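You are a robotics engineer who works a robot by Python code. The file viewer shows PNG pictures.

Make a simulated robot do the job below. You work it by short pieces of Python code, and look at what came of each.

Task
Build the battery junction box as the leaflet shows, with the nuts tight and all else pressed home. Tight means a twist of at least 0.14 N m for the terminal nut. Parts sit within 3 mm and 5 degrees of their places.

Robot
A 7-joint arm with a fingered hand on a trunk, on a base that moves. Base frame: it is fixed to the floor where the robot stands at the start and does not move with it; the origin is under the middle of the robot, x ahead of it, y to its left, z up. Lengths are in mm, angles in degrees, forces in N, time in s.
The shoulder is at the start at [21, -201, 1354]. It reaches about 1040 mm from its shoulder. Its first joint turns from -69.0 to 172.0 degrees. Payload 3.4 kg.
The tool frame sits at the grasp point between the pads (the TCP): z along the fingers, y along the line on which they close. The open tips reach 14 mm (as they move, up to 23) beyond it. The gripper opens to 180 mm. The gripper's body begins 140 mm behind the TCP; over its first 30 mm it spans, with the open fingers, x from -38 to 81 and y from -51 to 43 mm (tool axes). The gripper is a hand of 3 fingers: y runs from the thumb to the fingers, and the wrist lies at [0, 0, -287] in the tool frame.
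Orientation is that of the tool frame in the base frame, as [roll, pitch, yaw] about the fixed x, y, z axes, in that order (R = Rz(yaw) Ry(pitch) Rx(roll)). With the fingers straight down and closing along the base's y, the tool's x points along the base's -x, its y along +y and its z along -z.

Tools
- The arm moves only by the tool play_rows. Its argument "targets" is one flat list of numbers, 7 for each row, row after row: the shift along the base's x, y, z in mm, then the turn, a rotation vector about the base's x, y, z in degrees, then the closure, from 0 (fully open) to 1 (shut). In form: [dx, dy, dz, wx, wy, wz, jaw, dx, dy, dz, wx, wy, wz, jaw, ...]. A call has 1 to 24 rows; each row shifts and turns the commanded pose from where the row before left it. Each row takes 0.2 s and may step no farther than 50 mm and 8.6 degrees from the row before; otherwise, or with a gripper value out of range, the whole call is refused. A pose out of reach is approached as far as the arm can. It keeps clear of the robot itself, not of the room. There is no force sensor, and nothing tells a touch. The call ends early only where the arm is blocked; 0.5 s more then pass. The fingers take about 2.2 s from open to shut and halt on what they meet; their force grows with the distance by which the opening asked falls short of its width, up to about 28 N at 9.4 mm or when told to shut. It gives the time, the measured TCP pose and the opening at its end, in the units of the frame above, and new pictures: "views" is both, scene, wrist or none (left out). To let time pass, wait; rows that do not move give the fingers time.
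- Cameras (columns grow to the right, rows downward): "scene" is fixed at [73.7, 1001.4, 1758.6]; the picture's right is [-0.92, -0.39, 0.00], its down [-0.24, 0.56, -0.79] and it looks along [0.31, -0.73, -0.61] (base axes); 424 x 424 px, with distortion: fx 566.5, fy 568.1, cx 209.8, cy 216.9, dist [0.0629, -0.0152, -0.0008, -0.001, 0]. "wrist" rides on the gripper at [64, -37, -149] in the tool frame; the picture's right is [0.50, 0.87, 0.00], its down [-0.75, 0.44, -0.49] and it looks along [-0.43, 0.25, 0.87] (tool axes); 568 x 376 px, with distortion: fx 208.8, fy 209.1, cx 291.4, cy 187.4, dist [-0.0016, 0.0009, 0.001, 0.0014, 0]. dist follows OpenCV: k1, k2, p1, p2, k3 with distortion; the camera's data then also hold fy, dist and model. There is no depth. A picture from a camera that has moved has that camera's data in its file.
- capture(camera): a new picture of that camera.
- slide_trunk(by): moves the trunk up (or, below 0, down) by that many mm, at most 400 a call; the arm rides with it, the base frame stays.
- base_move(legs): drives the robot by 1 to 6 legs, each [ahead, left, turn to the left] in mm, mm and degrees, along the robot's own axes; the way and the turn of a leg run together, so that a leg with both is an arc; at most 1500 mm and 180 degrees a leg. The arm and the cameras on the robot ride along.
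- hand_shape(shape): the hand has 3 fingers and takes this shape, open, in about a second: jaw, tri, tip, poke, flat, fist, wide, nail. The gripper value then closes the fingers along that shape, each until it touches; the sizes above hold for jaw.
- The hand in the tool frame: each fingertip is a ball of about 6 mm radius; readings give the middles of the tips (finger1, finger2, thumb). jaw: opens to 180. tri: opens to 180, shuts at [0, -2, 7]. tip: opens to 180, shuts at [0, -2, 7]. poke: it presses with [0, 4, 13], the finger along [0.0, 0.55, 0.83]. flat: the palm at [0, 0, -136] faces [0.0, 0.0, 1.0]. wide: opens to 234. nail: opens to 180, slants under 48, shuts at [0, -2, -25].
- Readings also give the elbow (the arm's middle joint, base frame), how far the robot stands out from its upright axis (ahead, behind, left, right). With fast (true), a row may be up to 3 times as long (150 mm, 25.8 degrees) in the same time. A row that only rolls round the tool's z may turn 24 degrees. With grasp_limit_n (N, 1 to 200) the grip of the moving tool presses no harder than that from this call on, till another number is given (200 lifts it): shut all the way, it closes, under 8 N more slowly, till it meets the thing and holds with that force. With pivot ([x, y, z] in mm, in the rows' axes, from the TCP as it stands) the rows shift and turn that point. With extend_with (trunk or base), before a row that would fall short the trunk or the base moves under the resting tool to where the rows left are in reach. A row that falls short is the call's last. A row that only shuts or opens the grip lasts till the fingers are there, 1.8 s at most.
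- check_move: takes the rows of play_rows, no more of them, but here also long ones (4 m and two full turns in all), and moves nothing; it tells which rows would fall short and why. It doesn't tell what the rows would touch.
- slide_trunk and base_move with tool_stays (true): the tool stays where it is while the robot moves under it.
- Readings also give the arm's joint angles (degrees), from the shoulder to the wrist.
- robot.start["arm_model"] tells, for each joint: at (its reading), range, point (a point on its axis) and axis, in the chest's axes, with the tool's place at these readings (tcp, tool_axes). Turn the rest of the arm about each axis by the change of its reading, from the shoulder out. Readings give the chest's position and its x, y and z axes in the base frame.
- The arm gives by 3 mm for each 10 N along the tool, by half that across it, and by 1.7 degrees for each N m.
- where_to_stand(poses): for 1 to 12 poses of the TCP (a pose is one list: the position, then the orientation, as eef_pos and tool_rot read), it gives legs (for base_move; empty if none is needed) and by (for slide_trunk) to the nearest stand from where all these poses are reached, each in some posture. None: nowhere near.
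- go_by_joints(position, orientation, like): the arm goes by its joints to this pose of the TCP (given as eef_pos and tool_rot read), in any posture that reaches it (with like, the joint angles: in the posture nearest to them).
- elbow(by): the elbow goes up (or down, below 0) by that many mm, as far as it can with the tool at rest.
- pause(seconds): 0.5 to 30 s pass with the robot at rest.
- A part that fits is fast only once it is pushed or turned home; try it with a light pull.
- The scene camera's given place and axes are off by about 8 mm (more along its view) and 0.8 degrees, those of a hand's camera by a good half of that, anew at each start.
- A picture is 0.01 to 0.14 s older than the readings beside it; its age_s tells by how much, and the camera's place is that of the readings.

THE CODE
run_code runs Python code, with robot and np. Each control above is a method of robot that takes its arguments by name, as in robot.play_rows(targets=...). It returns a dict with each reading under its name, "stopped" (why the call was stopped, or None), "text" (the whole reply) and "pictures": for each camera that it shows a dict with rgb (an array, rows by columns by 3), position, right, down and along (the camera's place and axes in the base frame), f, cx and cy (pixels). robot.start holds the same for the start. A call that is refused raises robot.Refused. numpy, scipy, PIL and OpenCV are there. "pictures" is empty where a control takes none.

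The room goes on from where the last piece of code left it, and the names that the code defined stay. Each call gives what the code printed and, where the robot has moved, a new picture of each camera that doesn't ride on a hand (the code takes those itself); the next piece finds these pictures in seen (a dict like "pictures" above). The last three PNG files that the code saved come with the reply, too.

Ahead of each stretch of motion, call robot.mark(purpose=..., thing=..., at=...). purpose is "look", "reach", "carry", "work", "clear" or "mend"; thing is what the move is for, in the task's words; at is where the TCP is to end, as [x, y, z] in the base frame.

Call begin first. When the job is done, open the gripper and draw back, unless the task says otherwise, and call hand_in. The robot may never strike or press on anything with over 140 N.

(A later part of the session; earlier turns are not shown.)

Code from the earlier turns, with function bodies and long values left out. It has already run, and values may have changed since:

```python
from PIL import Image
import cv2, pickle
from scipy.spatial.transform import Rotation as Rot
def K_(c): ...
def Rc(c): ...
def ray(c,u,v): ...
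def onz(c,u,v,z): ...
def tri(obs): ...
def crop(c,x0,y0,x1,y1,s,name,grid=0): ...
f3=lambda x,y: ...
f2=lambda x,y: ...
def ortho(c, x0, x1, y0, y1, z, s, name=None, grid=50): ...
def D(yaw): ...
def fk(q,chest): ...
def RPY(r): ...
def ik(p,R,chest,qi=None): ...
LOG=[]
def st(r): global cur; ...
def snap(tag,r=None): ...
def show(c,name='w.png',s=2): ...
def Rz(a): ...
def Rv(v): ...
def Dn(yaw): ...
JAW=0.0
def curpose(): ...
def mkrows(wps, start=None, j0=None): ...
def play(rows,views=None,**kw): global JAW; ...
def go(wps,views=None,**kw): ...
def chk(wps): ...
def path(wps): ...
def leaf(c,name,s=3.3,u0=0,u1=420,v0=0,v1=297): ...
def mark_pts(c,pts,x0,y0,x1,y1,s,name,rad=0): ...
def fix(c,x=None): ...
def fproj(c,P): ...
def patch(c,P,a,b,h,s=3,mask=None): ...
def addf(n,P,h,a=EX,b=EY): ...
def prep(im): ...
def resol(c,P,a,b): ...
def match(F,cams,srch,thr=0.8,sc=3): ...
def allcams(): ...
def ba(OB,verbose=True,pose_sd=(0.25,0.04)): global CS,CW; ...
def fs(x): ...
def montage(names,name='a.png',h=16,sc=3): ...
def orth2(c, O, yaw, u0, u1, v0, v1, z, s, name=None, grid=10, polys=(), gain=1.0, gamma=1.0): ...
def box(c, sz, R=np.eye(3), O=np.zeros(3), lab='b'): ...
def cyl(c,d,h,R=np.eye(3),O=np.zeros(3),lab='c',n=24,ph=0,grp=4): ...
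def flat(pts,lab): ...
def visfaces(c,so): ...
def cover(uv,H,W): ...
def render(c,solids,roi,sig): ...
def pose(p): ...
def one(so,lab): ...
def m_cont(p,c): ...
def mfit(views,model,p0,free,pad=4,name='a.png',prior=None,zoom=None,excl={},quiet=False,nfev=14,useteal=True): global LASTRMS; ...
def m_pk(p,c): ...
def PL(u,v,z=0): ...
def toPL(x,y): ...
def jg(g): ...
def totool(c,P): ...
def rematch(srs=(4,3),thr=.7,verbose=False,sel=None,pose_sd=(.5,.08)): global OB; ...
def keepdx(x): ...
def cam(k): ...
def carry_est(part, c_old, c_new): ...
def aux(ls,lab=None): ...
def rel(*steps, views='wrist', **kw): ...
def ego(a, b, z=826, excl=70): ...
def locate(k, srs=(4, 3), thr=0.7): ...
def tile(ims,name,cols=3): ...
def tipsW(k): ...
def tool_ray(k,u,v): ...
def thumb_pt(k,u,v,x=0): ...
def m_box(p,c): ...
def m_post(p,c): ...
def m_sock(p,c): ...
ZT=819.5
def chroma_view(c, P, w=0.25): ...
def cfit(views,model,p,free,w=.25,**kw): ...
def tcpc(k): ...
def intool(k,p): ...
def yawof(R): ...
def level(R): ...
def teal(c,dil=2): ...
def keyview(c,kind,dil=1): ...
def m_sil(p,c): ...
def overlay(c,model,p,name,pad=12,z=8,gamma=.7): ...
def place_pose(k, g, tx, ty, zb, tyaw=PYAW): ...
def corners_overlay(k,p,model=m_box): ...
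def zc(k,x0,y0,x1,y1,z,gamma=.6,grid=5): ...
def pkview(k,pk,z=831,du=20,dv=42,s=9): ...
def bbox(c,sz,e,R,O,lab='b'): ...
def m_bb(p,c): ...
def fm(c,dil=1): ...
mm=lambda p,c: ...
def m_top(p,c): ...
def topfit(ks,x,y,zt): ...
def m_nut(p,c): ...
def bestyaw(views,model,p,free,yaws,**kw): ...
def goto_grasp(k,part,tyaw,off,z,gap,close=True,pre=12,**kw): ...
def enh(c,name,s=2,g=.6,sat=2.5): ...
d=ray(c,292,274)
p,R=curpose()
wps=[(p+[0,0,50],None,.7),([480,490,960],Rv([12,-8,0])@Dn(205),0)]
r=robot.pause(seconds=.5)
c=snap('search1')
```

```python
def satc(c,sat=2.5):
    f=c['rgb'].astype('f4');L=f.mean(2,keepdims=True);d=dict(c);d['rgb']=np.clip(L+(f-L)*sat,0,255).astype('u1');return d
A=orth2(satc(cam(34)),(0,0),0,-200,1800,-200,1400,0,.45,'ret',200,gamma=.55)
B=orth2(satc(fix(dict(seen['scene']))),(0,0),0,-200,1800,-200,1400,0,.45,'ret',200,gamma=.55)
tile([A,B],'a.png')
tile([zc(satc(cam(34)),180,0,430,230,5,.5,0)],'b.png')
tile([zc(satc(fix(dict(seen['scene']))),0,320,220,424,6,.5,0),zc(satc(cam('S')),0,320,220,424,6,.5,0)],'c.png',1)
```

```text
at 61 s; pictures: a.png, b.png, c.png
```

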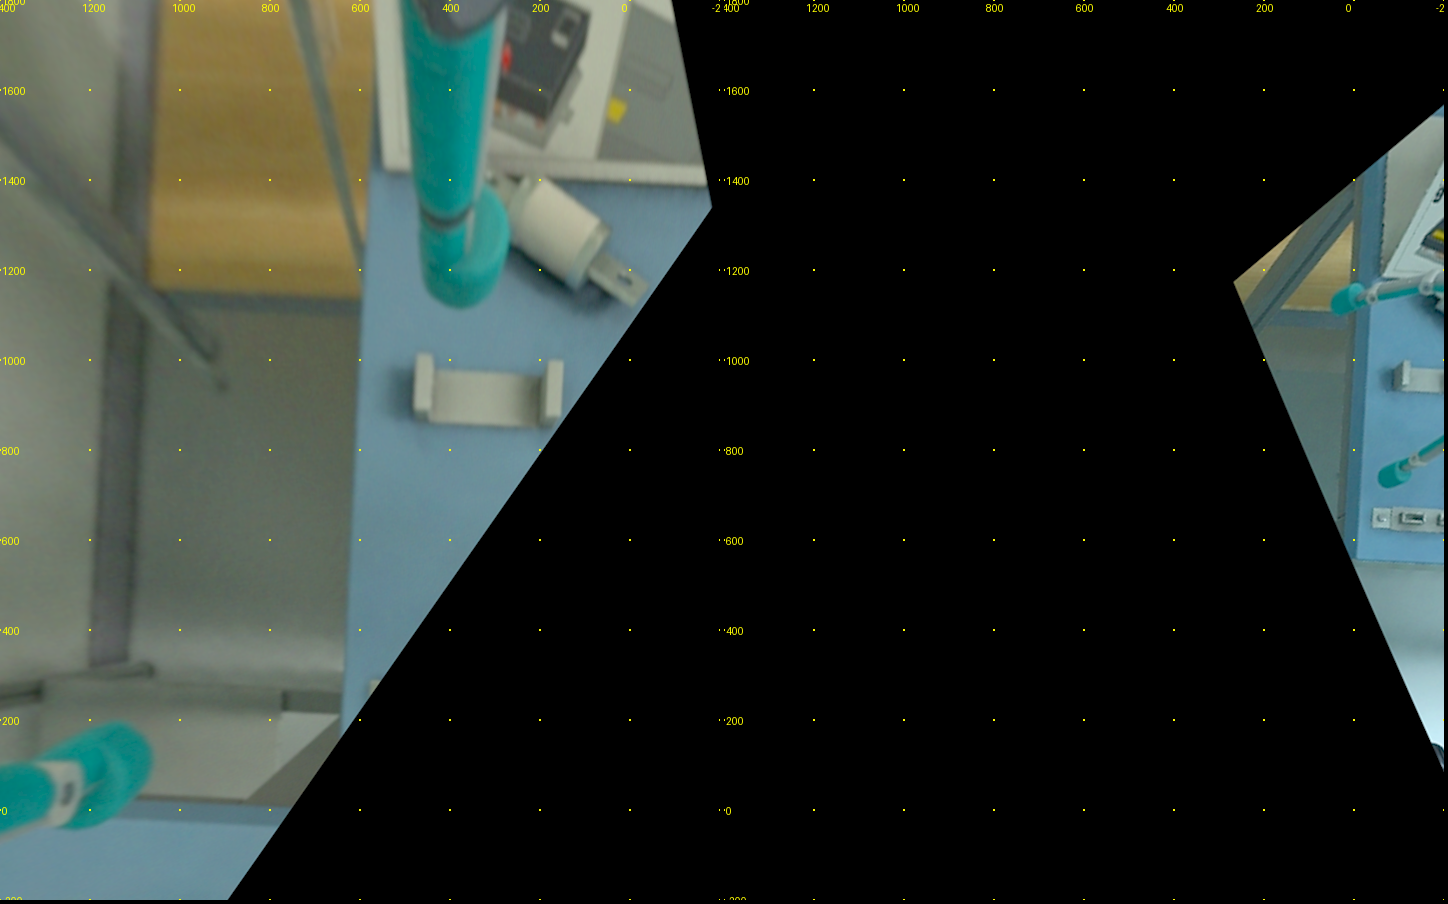

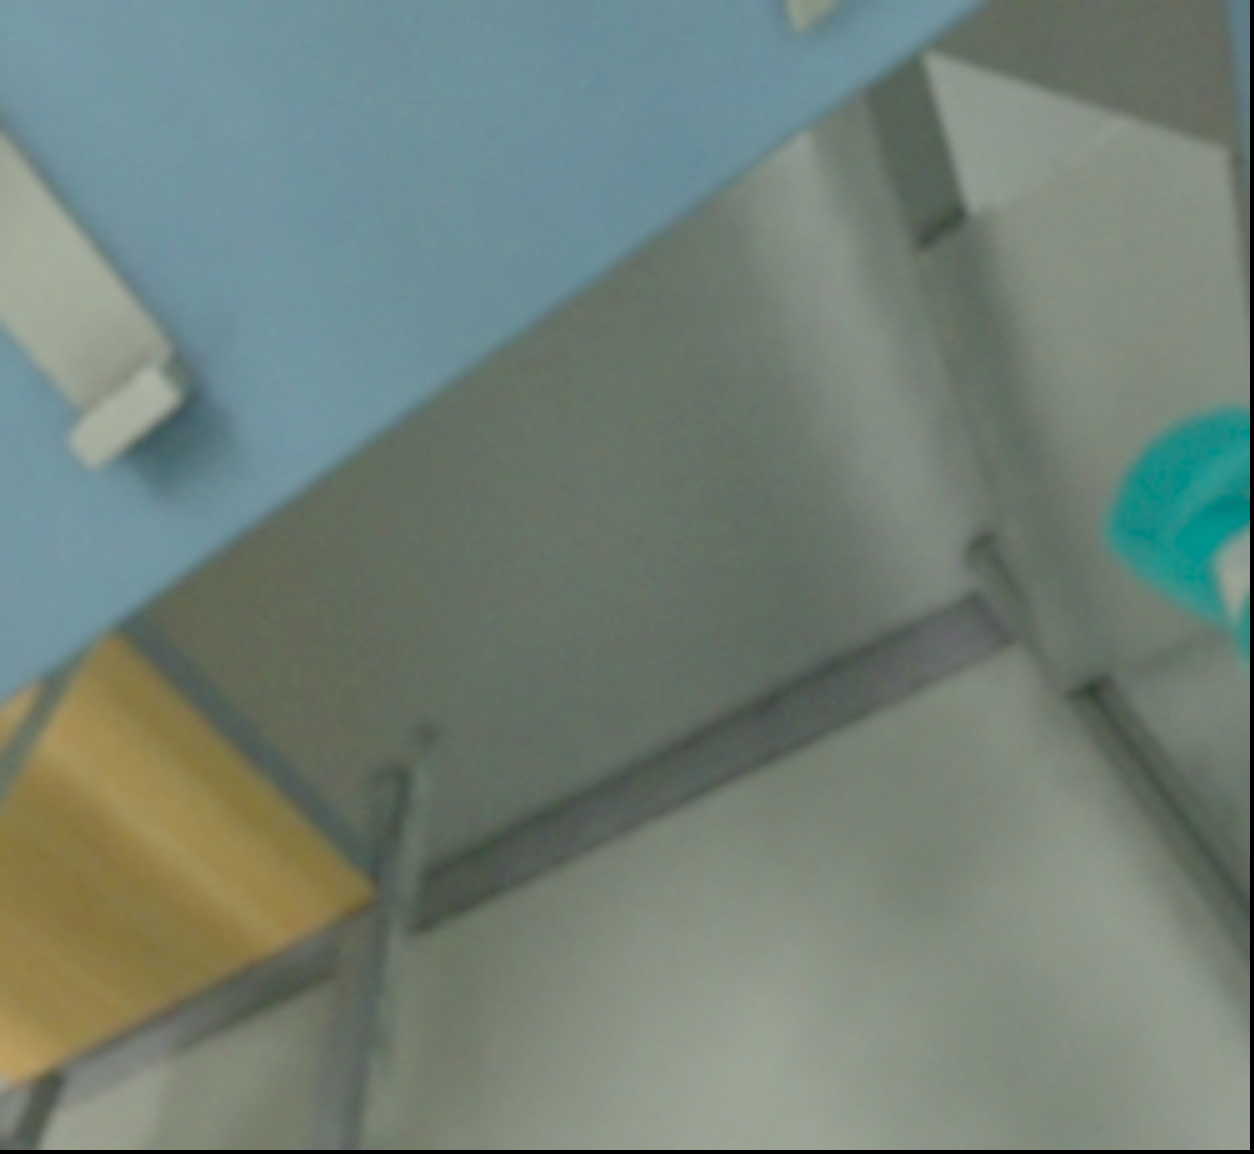

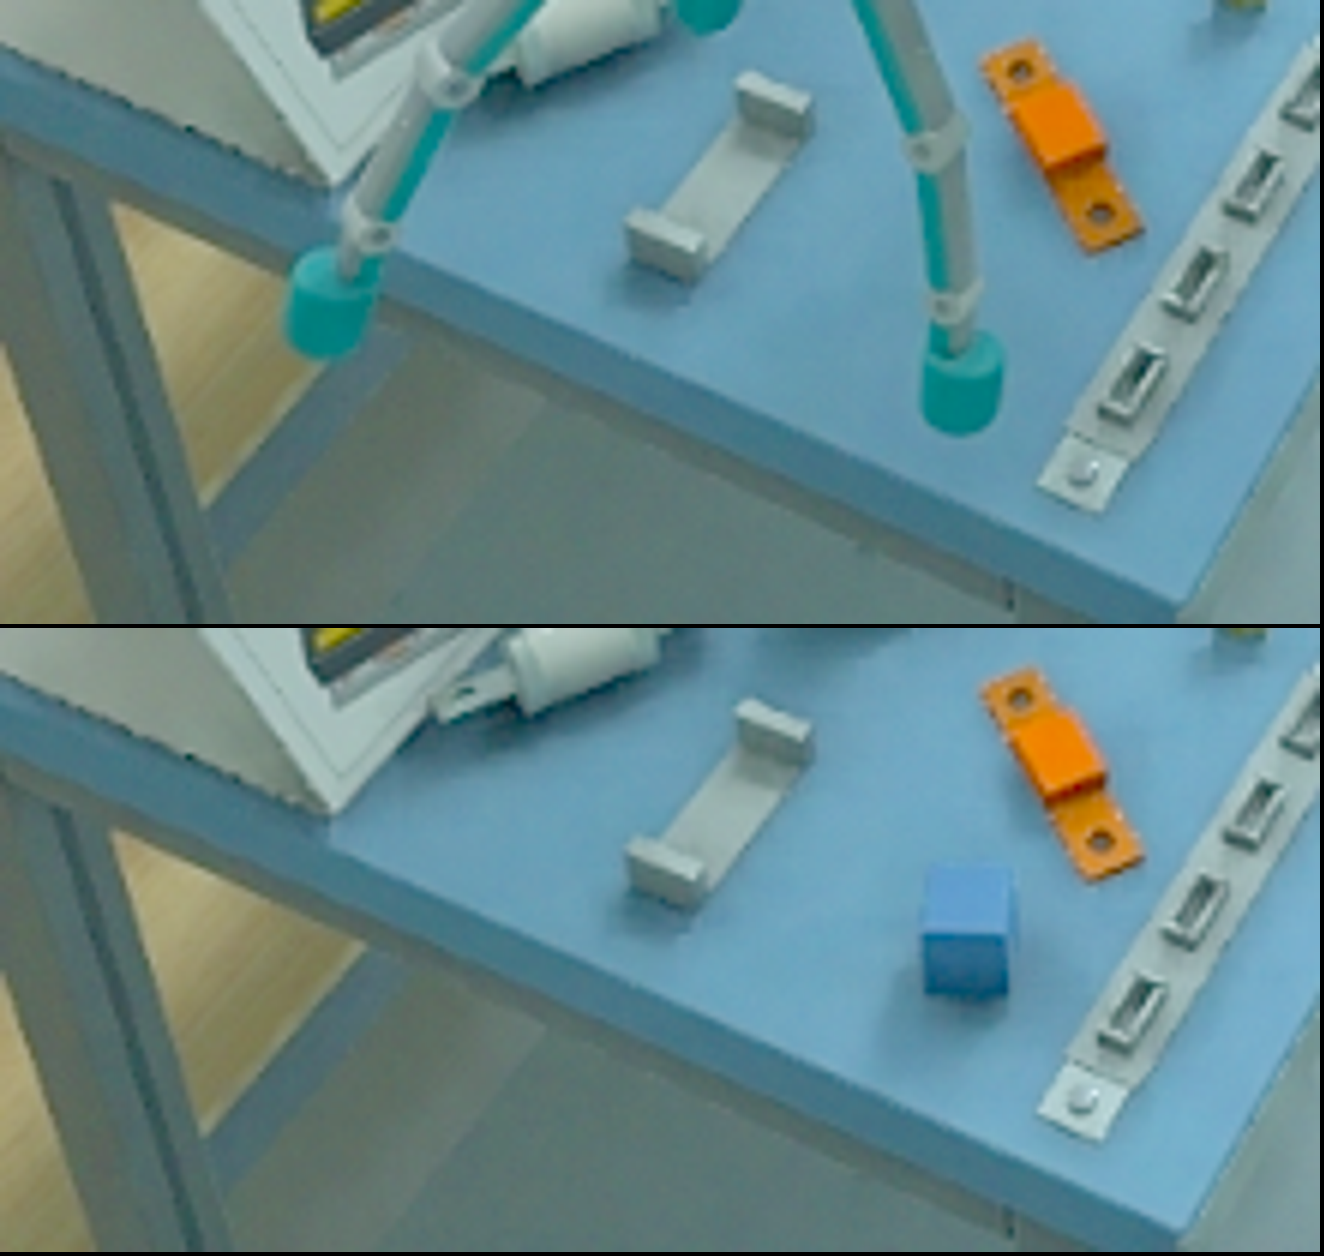

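```python
wps=[([500,515,930],Dn(135),0),([510,530,905],Dn(75),0)]
chk(wps)
robot.mark(purpose='mend',thing='blue relay',at=[510,530,905])
r=go(wps,'wrist');c=snap('search2',r);enh(c,'a.png')
orth2(satc(cam(-1)),(0,0),0,-200,1800,-400,1400,0,.5,'b.png',200,gamma=.55)
```

```text
17 would fall short: row 16, 17 (row 16: joint 2 at its end (1 is at the shoulder); short by 2.0 mm and 4.0 degrees; the last pose is in reach with the trunk moved by -150.0 mm; with extend_with the robot looks for a place from which the rows are in reach)
fingertips at the last pose, as now bent (base frame): [[577.0, 597.0, 899.0], [536.0, 435.0, 900.0], [417.0, 553.0, 900.0]]
t 65.5 pos [508.4, 522.9, 913.0] rot [-179.6, 0.2, 90.3] gap 180.0 stop None q [80.8, -23.2, -90.6, 58.7, 80.3, -88.3, 81.9]
   tips [[84.8, 48.1, 6.8], [-82.9, 47.9, 7.0], [-0.2, -96.9, 6.6]]
pic 35 search2 [ 471.5  587.9 1062.2]
at 65 s; pictures: scene, a.png, b.png
```

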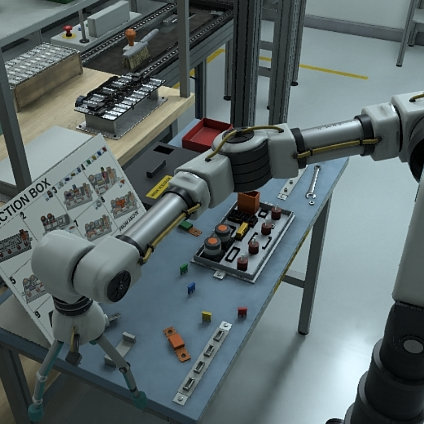

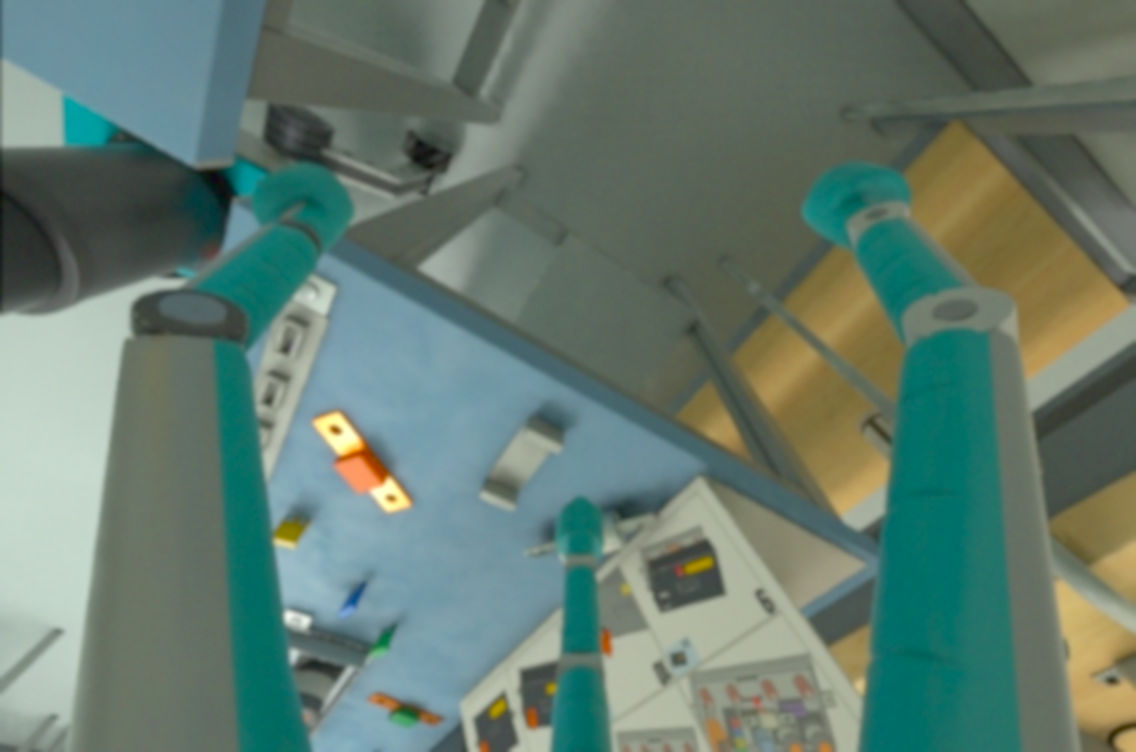

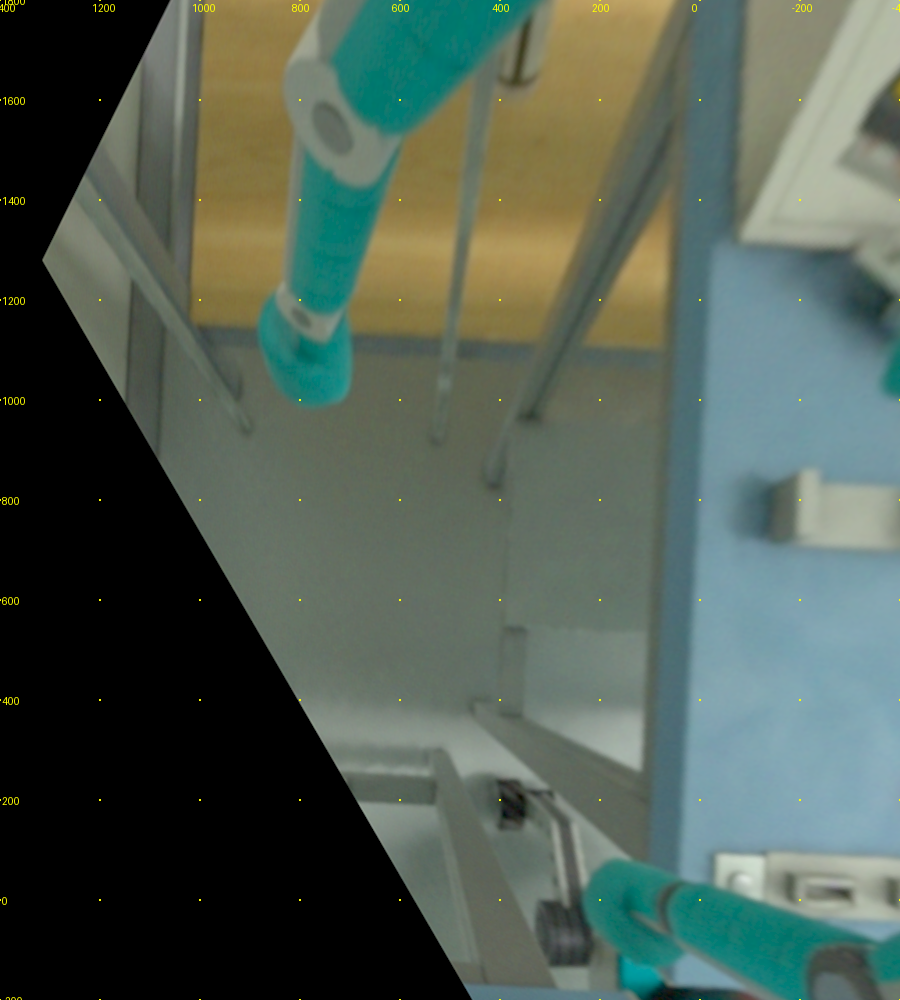

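```python
def blue_map(c):
    f=cv2.GaussianBlur(c['rgb'].astype('f4'),(0,0),1.0);r,g,b=f[...,0],f[...,1],f[...,2]
    a=(b-(r+g)/2)/((r+g+b)/3+10);d=dict(c);d['rgb']=np.repeat(np.clip(128+a*700,0,255)[...,None],3,2).astype('u1');return d
tile([zc(satc(cam(35),3),400,0,568,170,4,.5,0),zc(blue_map(cam(35)),400,0,568,170,4,1,0),zc(satc(cam(34),3),130,110,298,280,4,.5,0),zc(blue_map(cam(34)),130,110,298,280,4,1,0)],'a.png',2)
show(blue_map(cam(35)),'b.png');show(blue_map(cam(34)),'c.png')
```

```text
at 65 s; pictures: a.png, b.png, c.png
```

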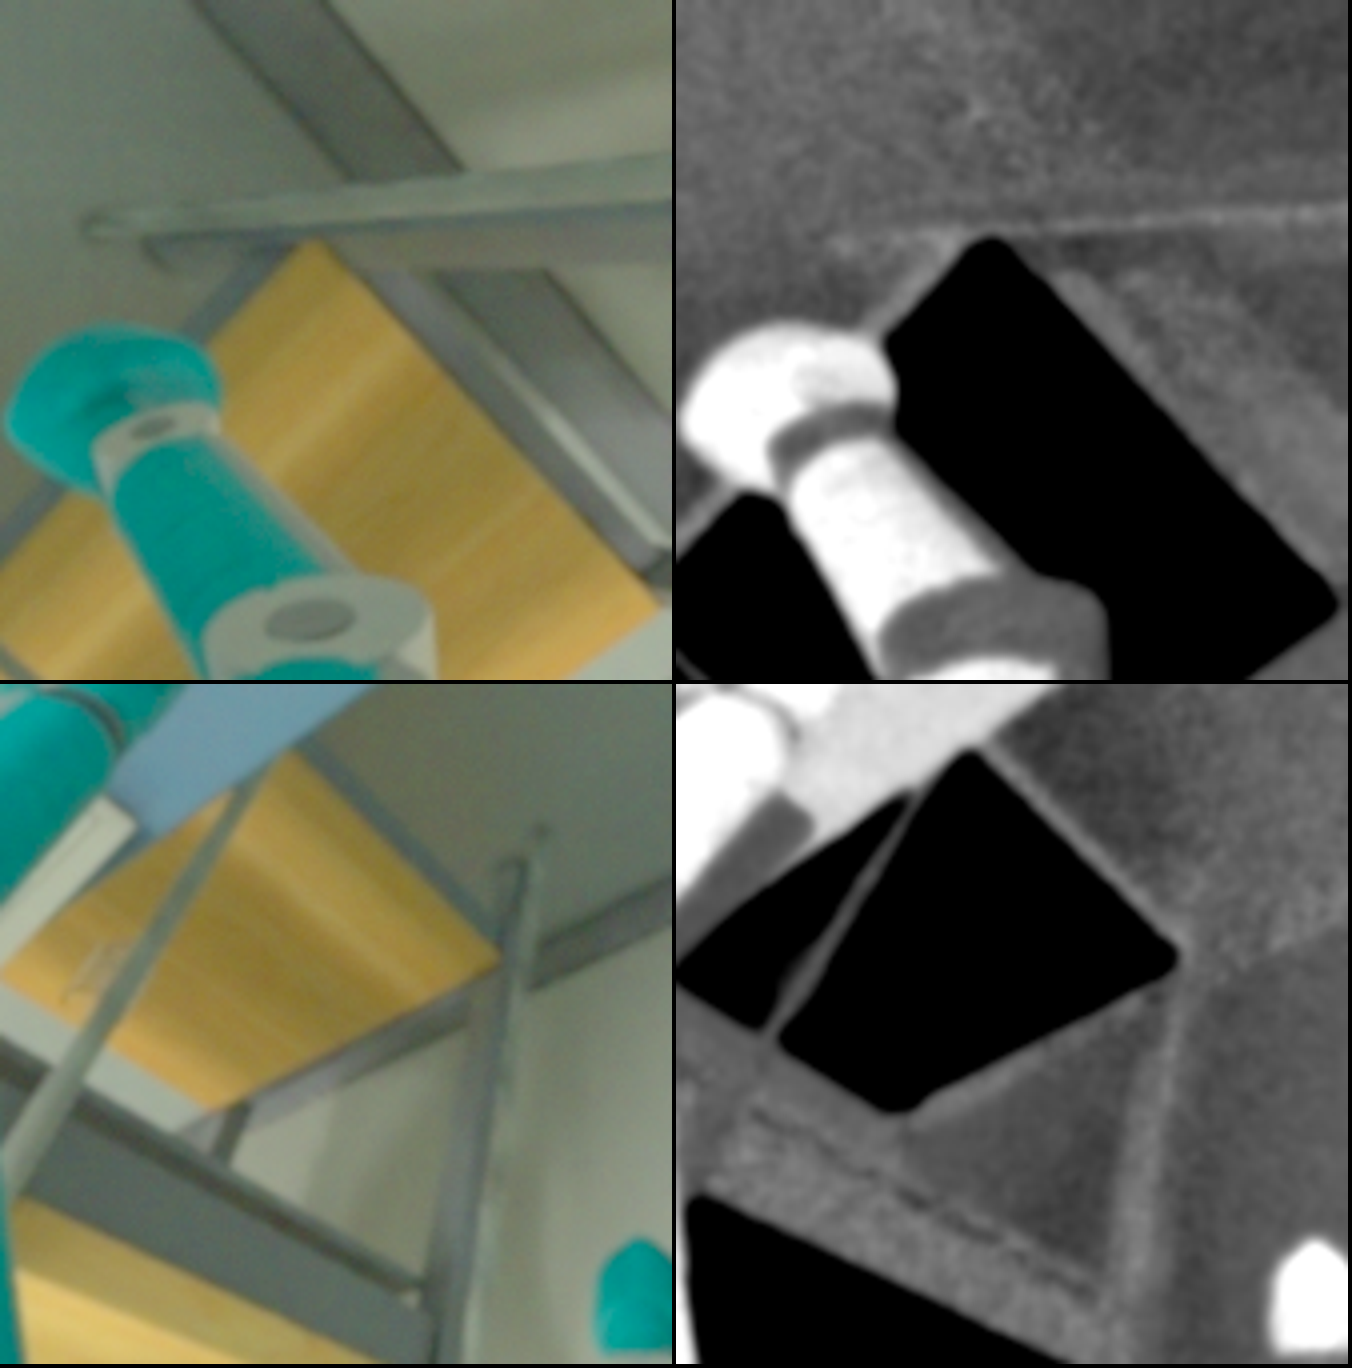

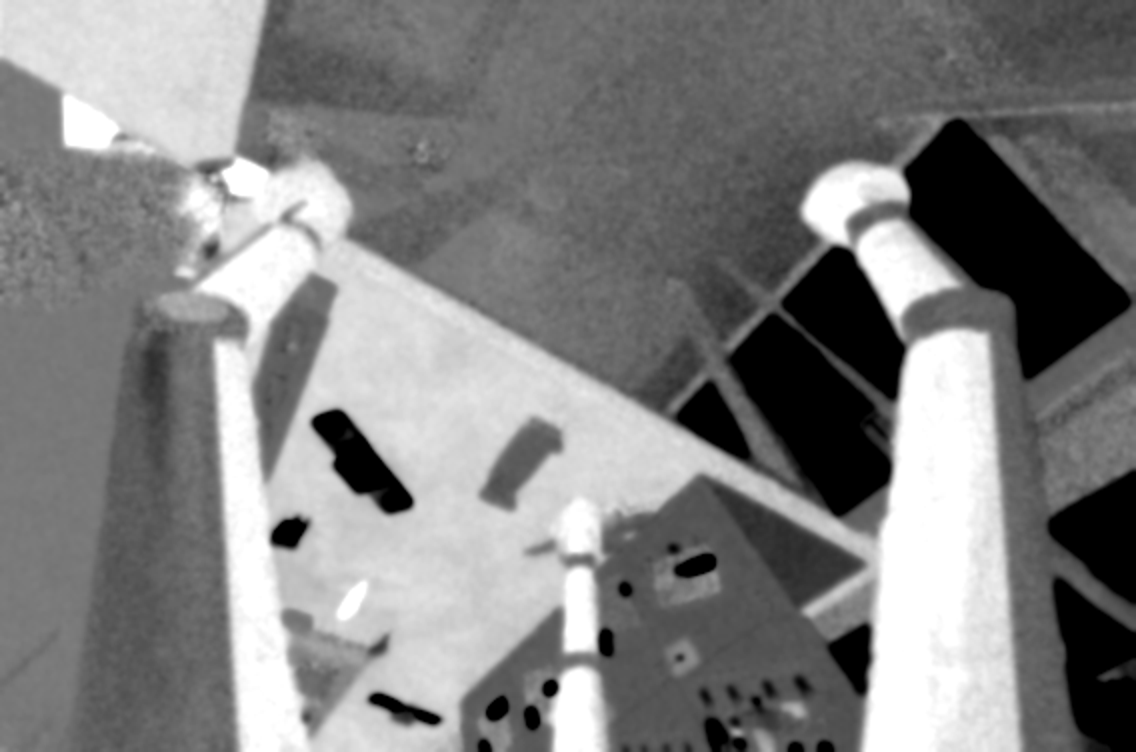

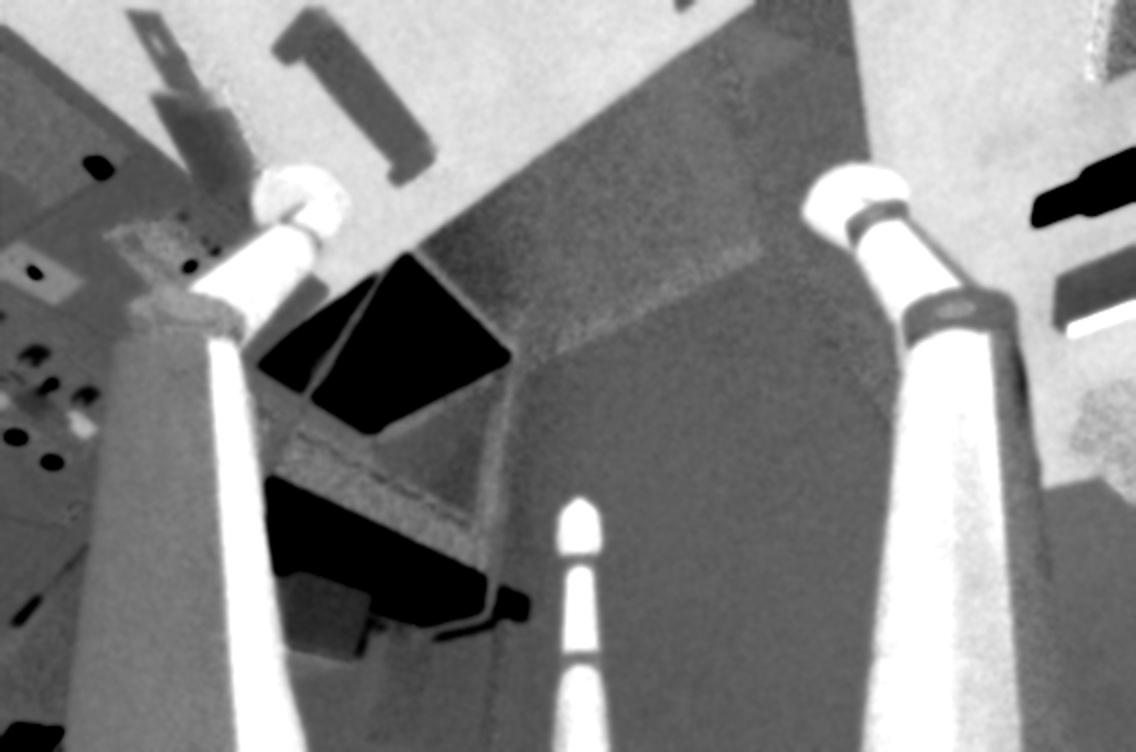

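```python
def m_plug(p,c):
    R,O=pose(p)
    return [one(box((0,0,0),(p['a0'],p['b0'],p['h0']),R,O),'k'),box((0,0,p['h0']),(p['a1'],p['b1'],p['t']),R,O,'f'),box((0,0,p['h0']+p['t']),(p['a2'],p['b2'],p['h2']),R,O,'h')]
plug=dict(x=487,y=-432,z=ZT,yaw=-25,a0=43,b0=23,h0=30,a1=54,b1=34,t=3,a2=40,b2=14,h2=22)
vs=[cam(k) for k in (3,2,1,'S')]
plug=mfit(vs,m_plug,plug,['x','y','yaw'],name=None,pad=6,nfev=20)
plug=mfit(vs,m_plug,plug,['x','y','yaw','a0','b0','h0','a1','b1','a2','b2','h2'],name='a.png',pad=3,nfev=25)
def m_cov(p,c):
    R,O=pose(p);legs=[box((s_*p['w']/2,0,0),(p['t'],p['l'],p['h']),R,O,'l%d'%(s_+1)) for s_ in (-1,1)]
    legs.sort(key=lambda s_:-np.linalg.norm(s_['V'].mean(0)-c['position']))
    return legs+[box((0,0,p['h']),(p['a'],p['b'],2.5),R,O,'r'),box((0,0,p['h']+2.5),(p['ga'],p['gb'],p['gh']),R,O,'g')]
cov=dict(x=568,y=-318,z=ZT,yaw=68,w=38,t=2.5,l=42,h=54,a=40,b=106,ga=8,gb=30,gh=12)
cov=mfit(vs,m_cov,cov,['x','y','yaw','h'],name=None,pad=6,nfev=25)
cov=mfit(vs,m_cov,cov,['x','y','yaw','h','w','l','a','b','ga','gb','gh'],name='b.png',pad=3,nfev=25)
```

```text
x=484.56(0.07) y=-429.71(0.07) yaw=-34.21(0.23) rms 18.71
x=484.18(0.10) y=-427.23(0.16) yaw=-35.69(0.17) a0=43.75(0.52) b0=23.49(0.38) h0=26.87(0.22) a1=58.19(0.42) b1=35.31(0.23) a2=45.58(0.27) b2=14.09(0.11) h2=29.02(0.19) rms 13.32
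x=566.63(0.13) y=-318.19(0.10) yaw=71.90(0.13) h=46.13(0.15) rms 14.11
x=566.50(0.15) y=-318.50(0.10) yaw=71.85(0.13) h=46.65(0.16) w=34.32(0.32) l=44.74(0.48) a=38.65(0.19) b=103.88(0.31) ga=14.51(0.25) gb=28.94(0.41) gh=11.59(0.31) rms 10.52
at 65 s; pictures: a.png, b.png
```

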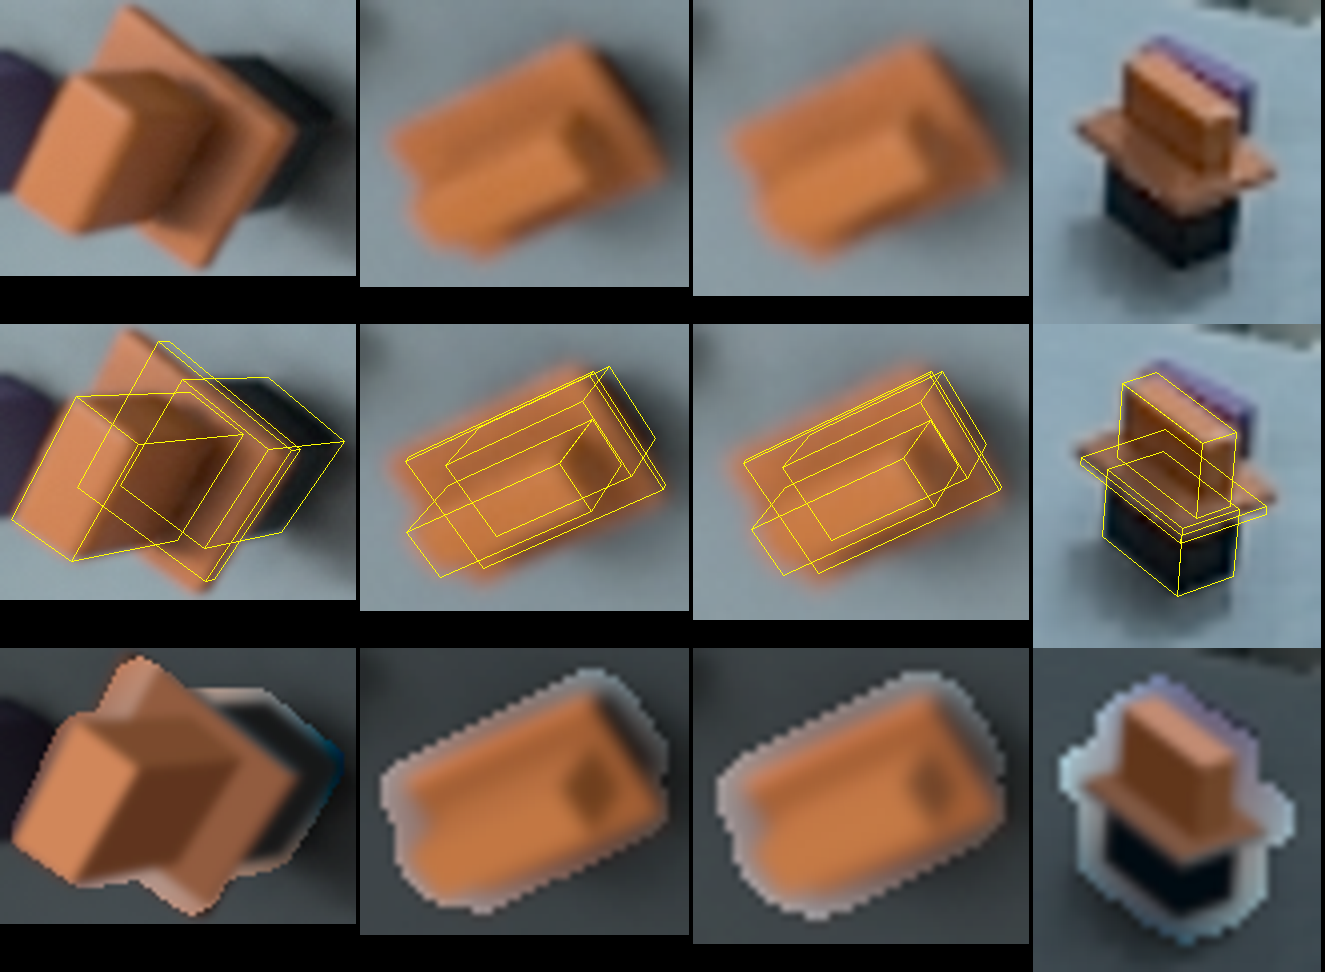

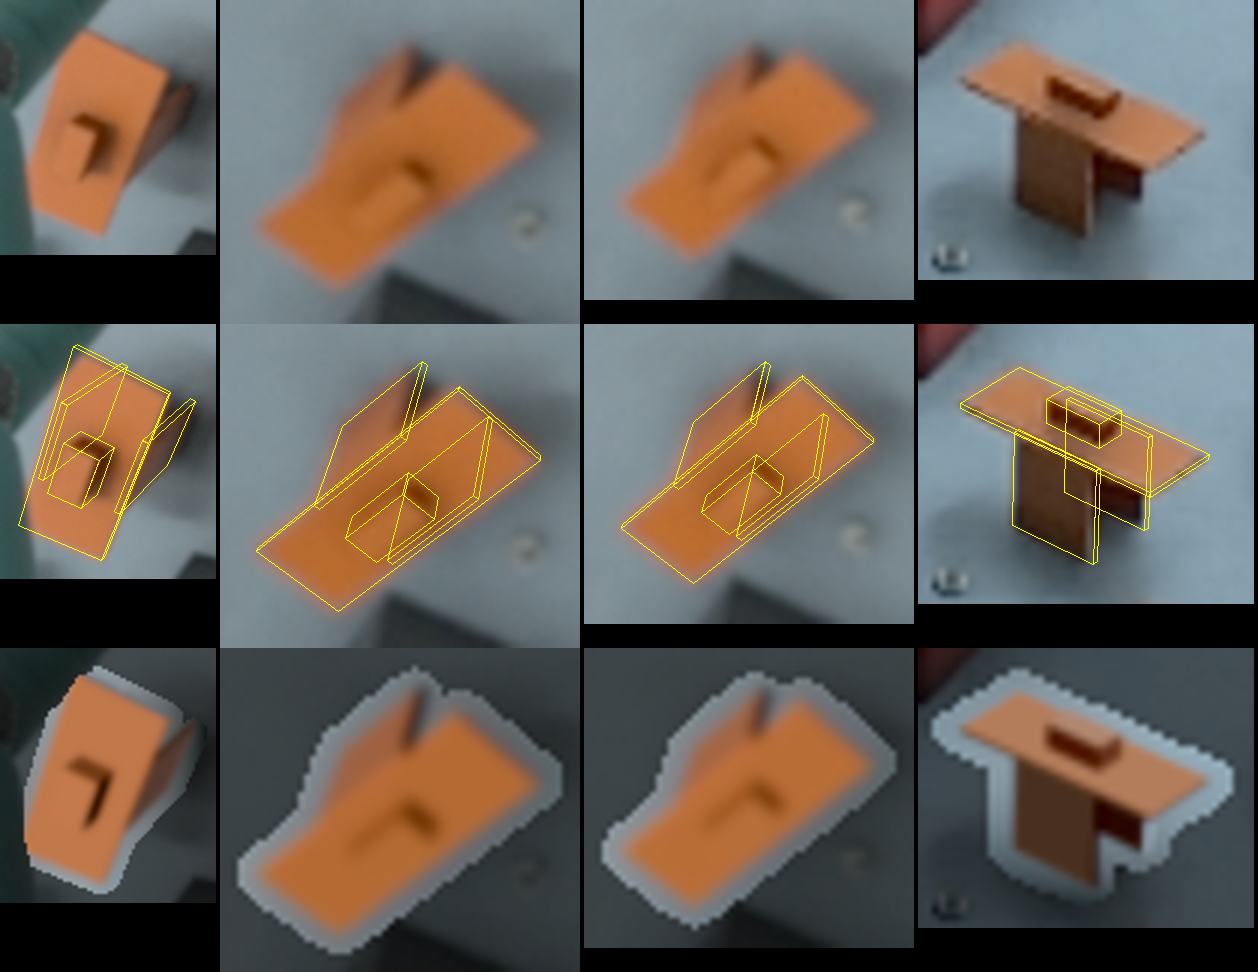

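```python
wpsA=[([490,380,960],Dn(120),0,49),([440,-60,965],Dn(180),0,49),([330,-330,965],Dn(185),0,49),([130,-430,950],Dn(190),0,49)]
def chk2(wps):
    p,R=curpose();rows=[]
    for wp in wps:
        R2=R if wp[1] is None else wp[1];rows+=list(np.array(wp[0])-p)+list(Rot.from_matrix(R2@R.T).as_rotvec(degrees=True))+[JAW];p,R=np.array(wp[0],float),R2
    print(robot.check_move(targets=[float(x) for x in rows])['text'])
chk2(wpsA)
tile([orth2(c_,(0,0),0,-900,900,-1300,500,0,.4,'ret',200,gamma=.8) for c_ in (cam(0),cam(2),cam('S'),cam(21))],'a.png',2)
Rlow=Rz(50)@Rv([0,-60,0])@Dn(150)
for P_ in ([419,-59,166],[330,-200,200]):
    q,e=ik(np.array(P_),Rlow,np.array([6,200,893.]),np.array([0,90,-60,60,90,-30,-60.]));print(q,e,fk(q,np.array([6,200,893.]))[2][[1,3,5]].round())
```

```text
every row is in reach
fingertips at the last pose, as now bent (base frame): [[39.0, -396.0, 943.0], [204.0, -368.0, 943.0], [146.0, -525.0, 943.0]]
[ -10.1   19.8    9.9   71.4   91.5  -59.1 -161.2] 0.006049706956969134 [[  25.    8.  895.]
 [  -7. -130.  536.]
 [ 259. -249.  310.]]
[ -14.9   25.4   27.9   66.    94.7  -77.  -168.6] 0.006620269634670833 [[  25.    8.  895.]
 [ -35. -173.  559.]
 [ 170. -390.  344.]]
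at 65 s; pictures: scene, a.png
```

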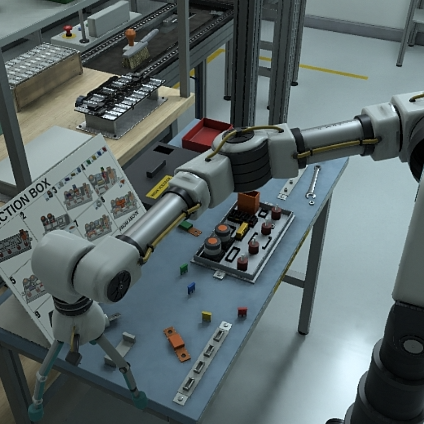

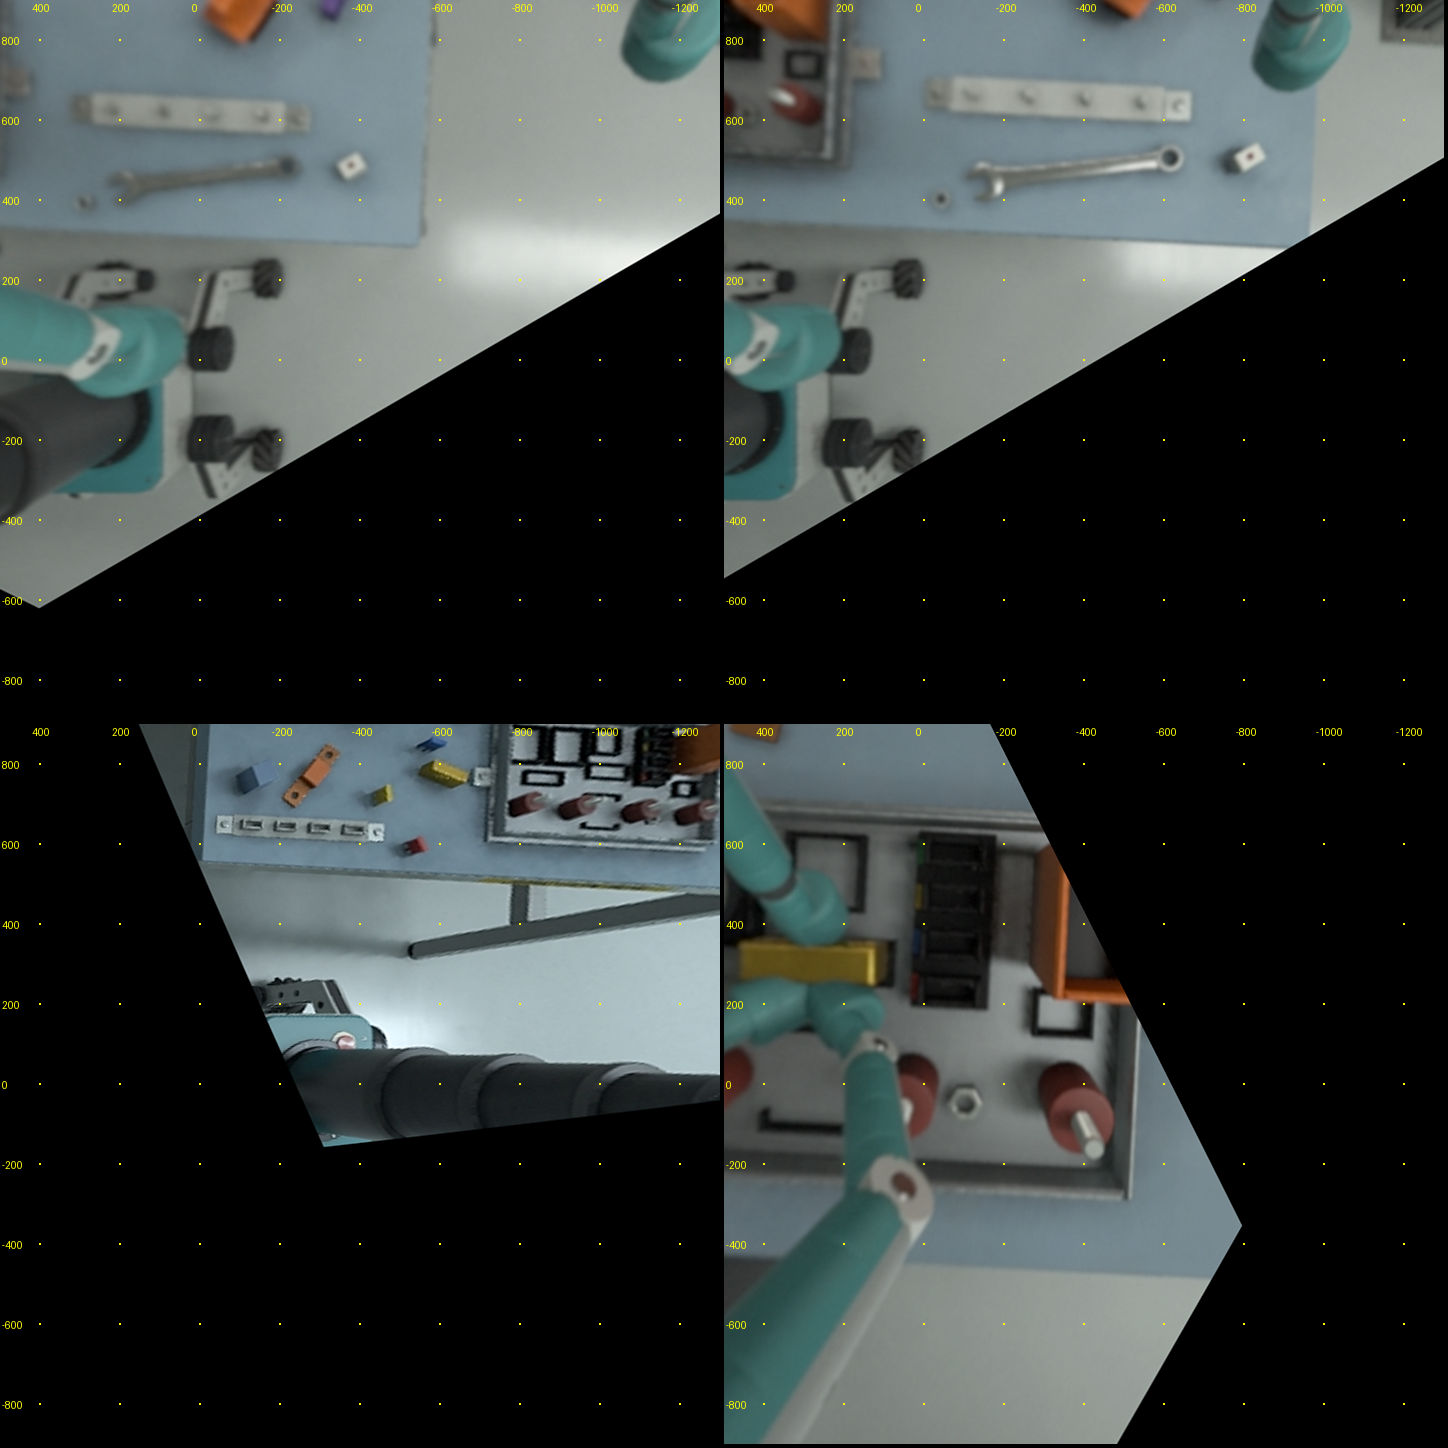

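```python
def vcam(P,R,k=30):
    c=fix(LOG[k]);R0=RPY(LOG[k]['rot']);T=R@R0.T;d=dict(c);d['position']=np.array(P)+T@(c['position']-LOG[k]['eef']);d['right'],d['down'],d['along']=Rc(c)@T.T;return d
for az,tl,ro in ((50,65,150),(55,65,125),(60,65,110),(55,60,125)):
    R_=Rz(az)@Rv([0,-tl,0])@Dn(ro);P_=np.array([440,-110,200.])
    q,e=ik(P_,R_,np.array([6,200,893.]),np.array([0,60,-20,60,90,-50,-120.]));v=vcam(P_,R_)
    print(az,tl,ro,q,round(e,2),v['position'],fproj(v,[[1100,1050,10],[1600,1050,10],[2000,800,10],[300,900,10]]).round().tolist())
robot.mark(purpose='mend',thing='blue relay',at=[130,-430,560])
r=go(wpsA[:2],'wrist');c=snap('pass plate',r)
r=go(wpsA[2:],'wrist');c=snap('right side',r);print(r['elbow'],r['stands out']);show(c)
```

```text
50 65 150 [  -4.6   21.    18.6   63.9   93.6  -70.1 -165.5] 0.01 [ 338.1 -232.4  198.7] [[323.0, 142.0], [272.0, 148.0], [219.0, 149.0], [479.0, 121.0]]
55 65 125 [  -1.    24.3   14.4   58.3   96.1  -73.1 -143.9] 0.0 [ 326.9 -222.1  204.3] [[329.0, 130.0], [284.0, 155.0], [238.0, 176.0], [483.0, 37.0]]
60 65 110 [   3.6   27.1    9.7   51.6   98.   -76.5 -132.8] 0.0 [ 326.  -220.4  212.9] [[327.0, 129.0], [288.0, 164.0], [249.0, 195.0], [456.0, 0.0]]
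55 60 125 [  -4.5   26.2   10.1   66.6   93.9  -67.4 -136.6] 0.0 [ 327.5 -221.3  217.9] [[336.0, 146.0], [291.0, 171.0], [245.0, 191.0], [486.0, 57.0]]
t 69.4 pos [439.4, -59.0, 964.0] rot [179.6, 0.1, 179.7] gap 180.0 stop None q [82.5, 67.6, -86.0, 133.4, 84.7, -89.2, -23.8]
   tips [[84.8, 48.1, 6.8], [-82.9, 47.9, 7.0], [-0.2, -96.9, 6.6]]
pic 36 pass plate [ 375.   -96.9 1113.3]
t 73.0 pos [129.4, -430.1, 953.9] rot [-179.9, -0.4, -169.7] gap 180.0 stop None q [81.8, 132.9, -94.2, 128.9, 87.5, -77.9, -103.8]
   tips [[84.8, 48.1, 6.8], [-82.9, 47.9, 7.0], [-0.2, -96.9, 6.6]]
pic 37 right side [  73.7 -477.  1103.7]
[-208.7, -299.6, 1321.7] [264.0, 287.0, 261.0, 739.0]
at 73 s; pictures: scene, w.png
```

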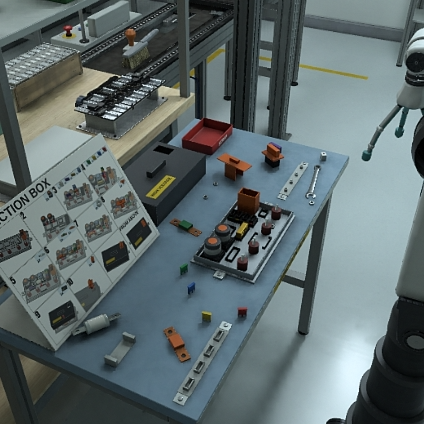

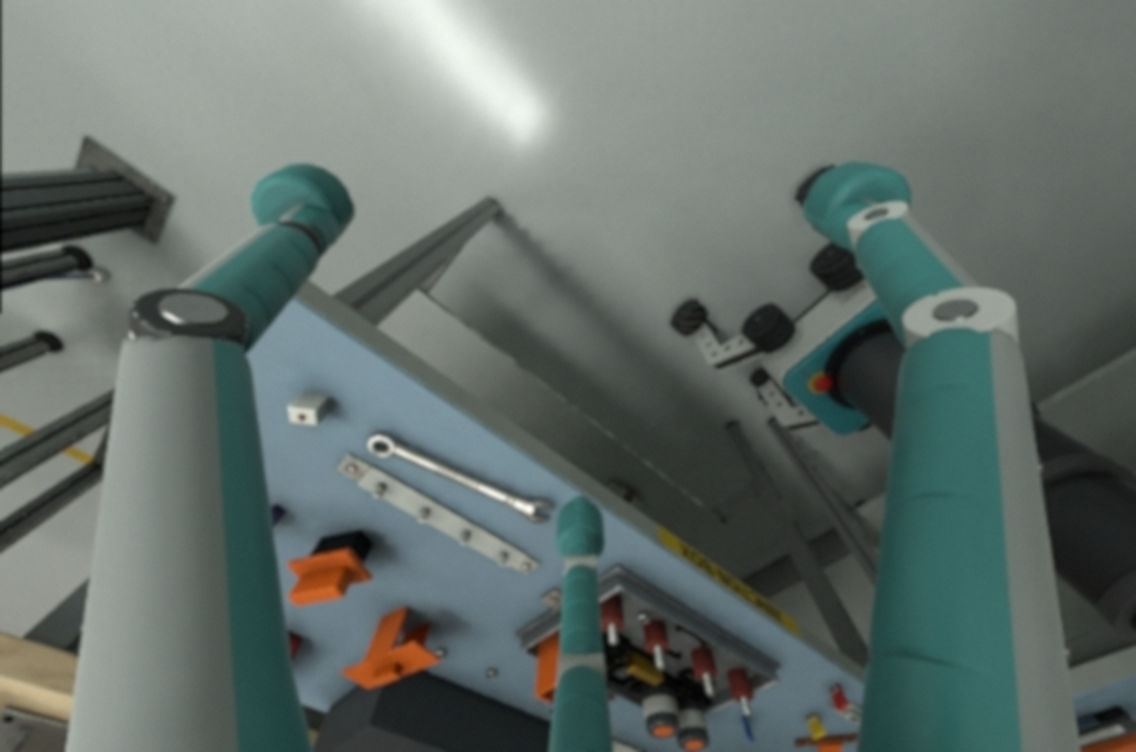

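```python
r=robot.slide_trunk(by=-385);st(r);print(r['elbow'],r['chest position'],r['trunk travel left (down, up)']);c=snap('low1');show(c);enh(c,'a.png')
```

```text
t 78.4 pos [132.7, -429.0, 566.2] rot [-179.8, 0.0, -169.8] gap 180.0 stop None q [63.9, 147.6, -95.0, 129.2, 116.8, -31.5, -135.6]
   tips [[84.8, 48.1, 6.8], [-82.9, 47.9, 7.0], [-0.2, -96.9, 6.6]]
[21.1, -228.0, 1151.0] [166.1, 200.7, 898.2] [-5.0, 538.0]
pic 38 low1 [  76.4 -476.2  716.5]
at 78 s; pictures: scene, w.png, a.png
```

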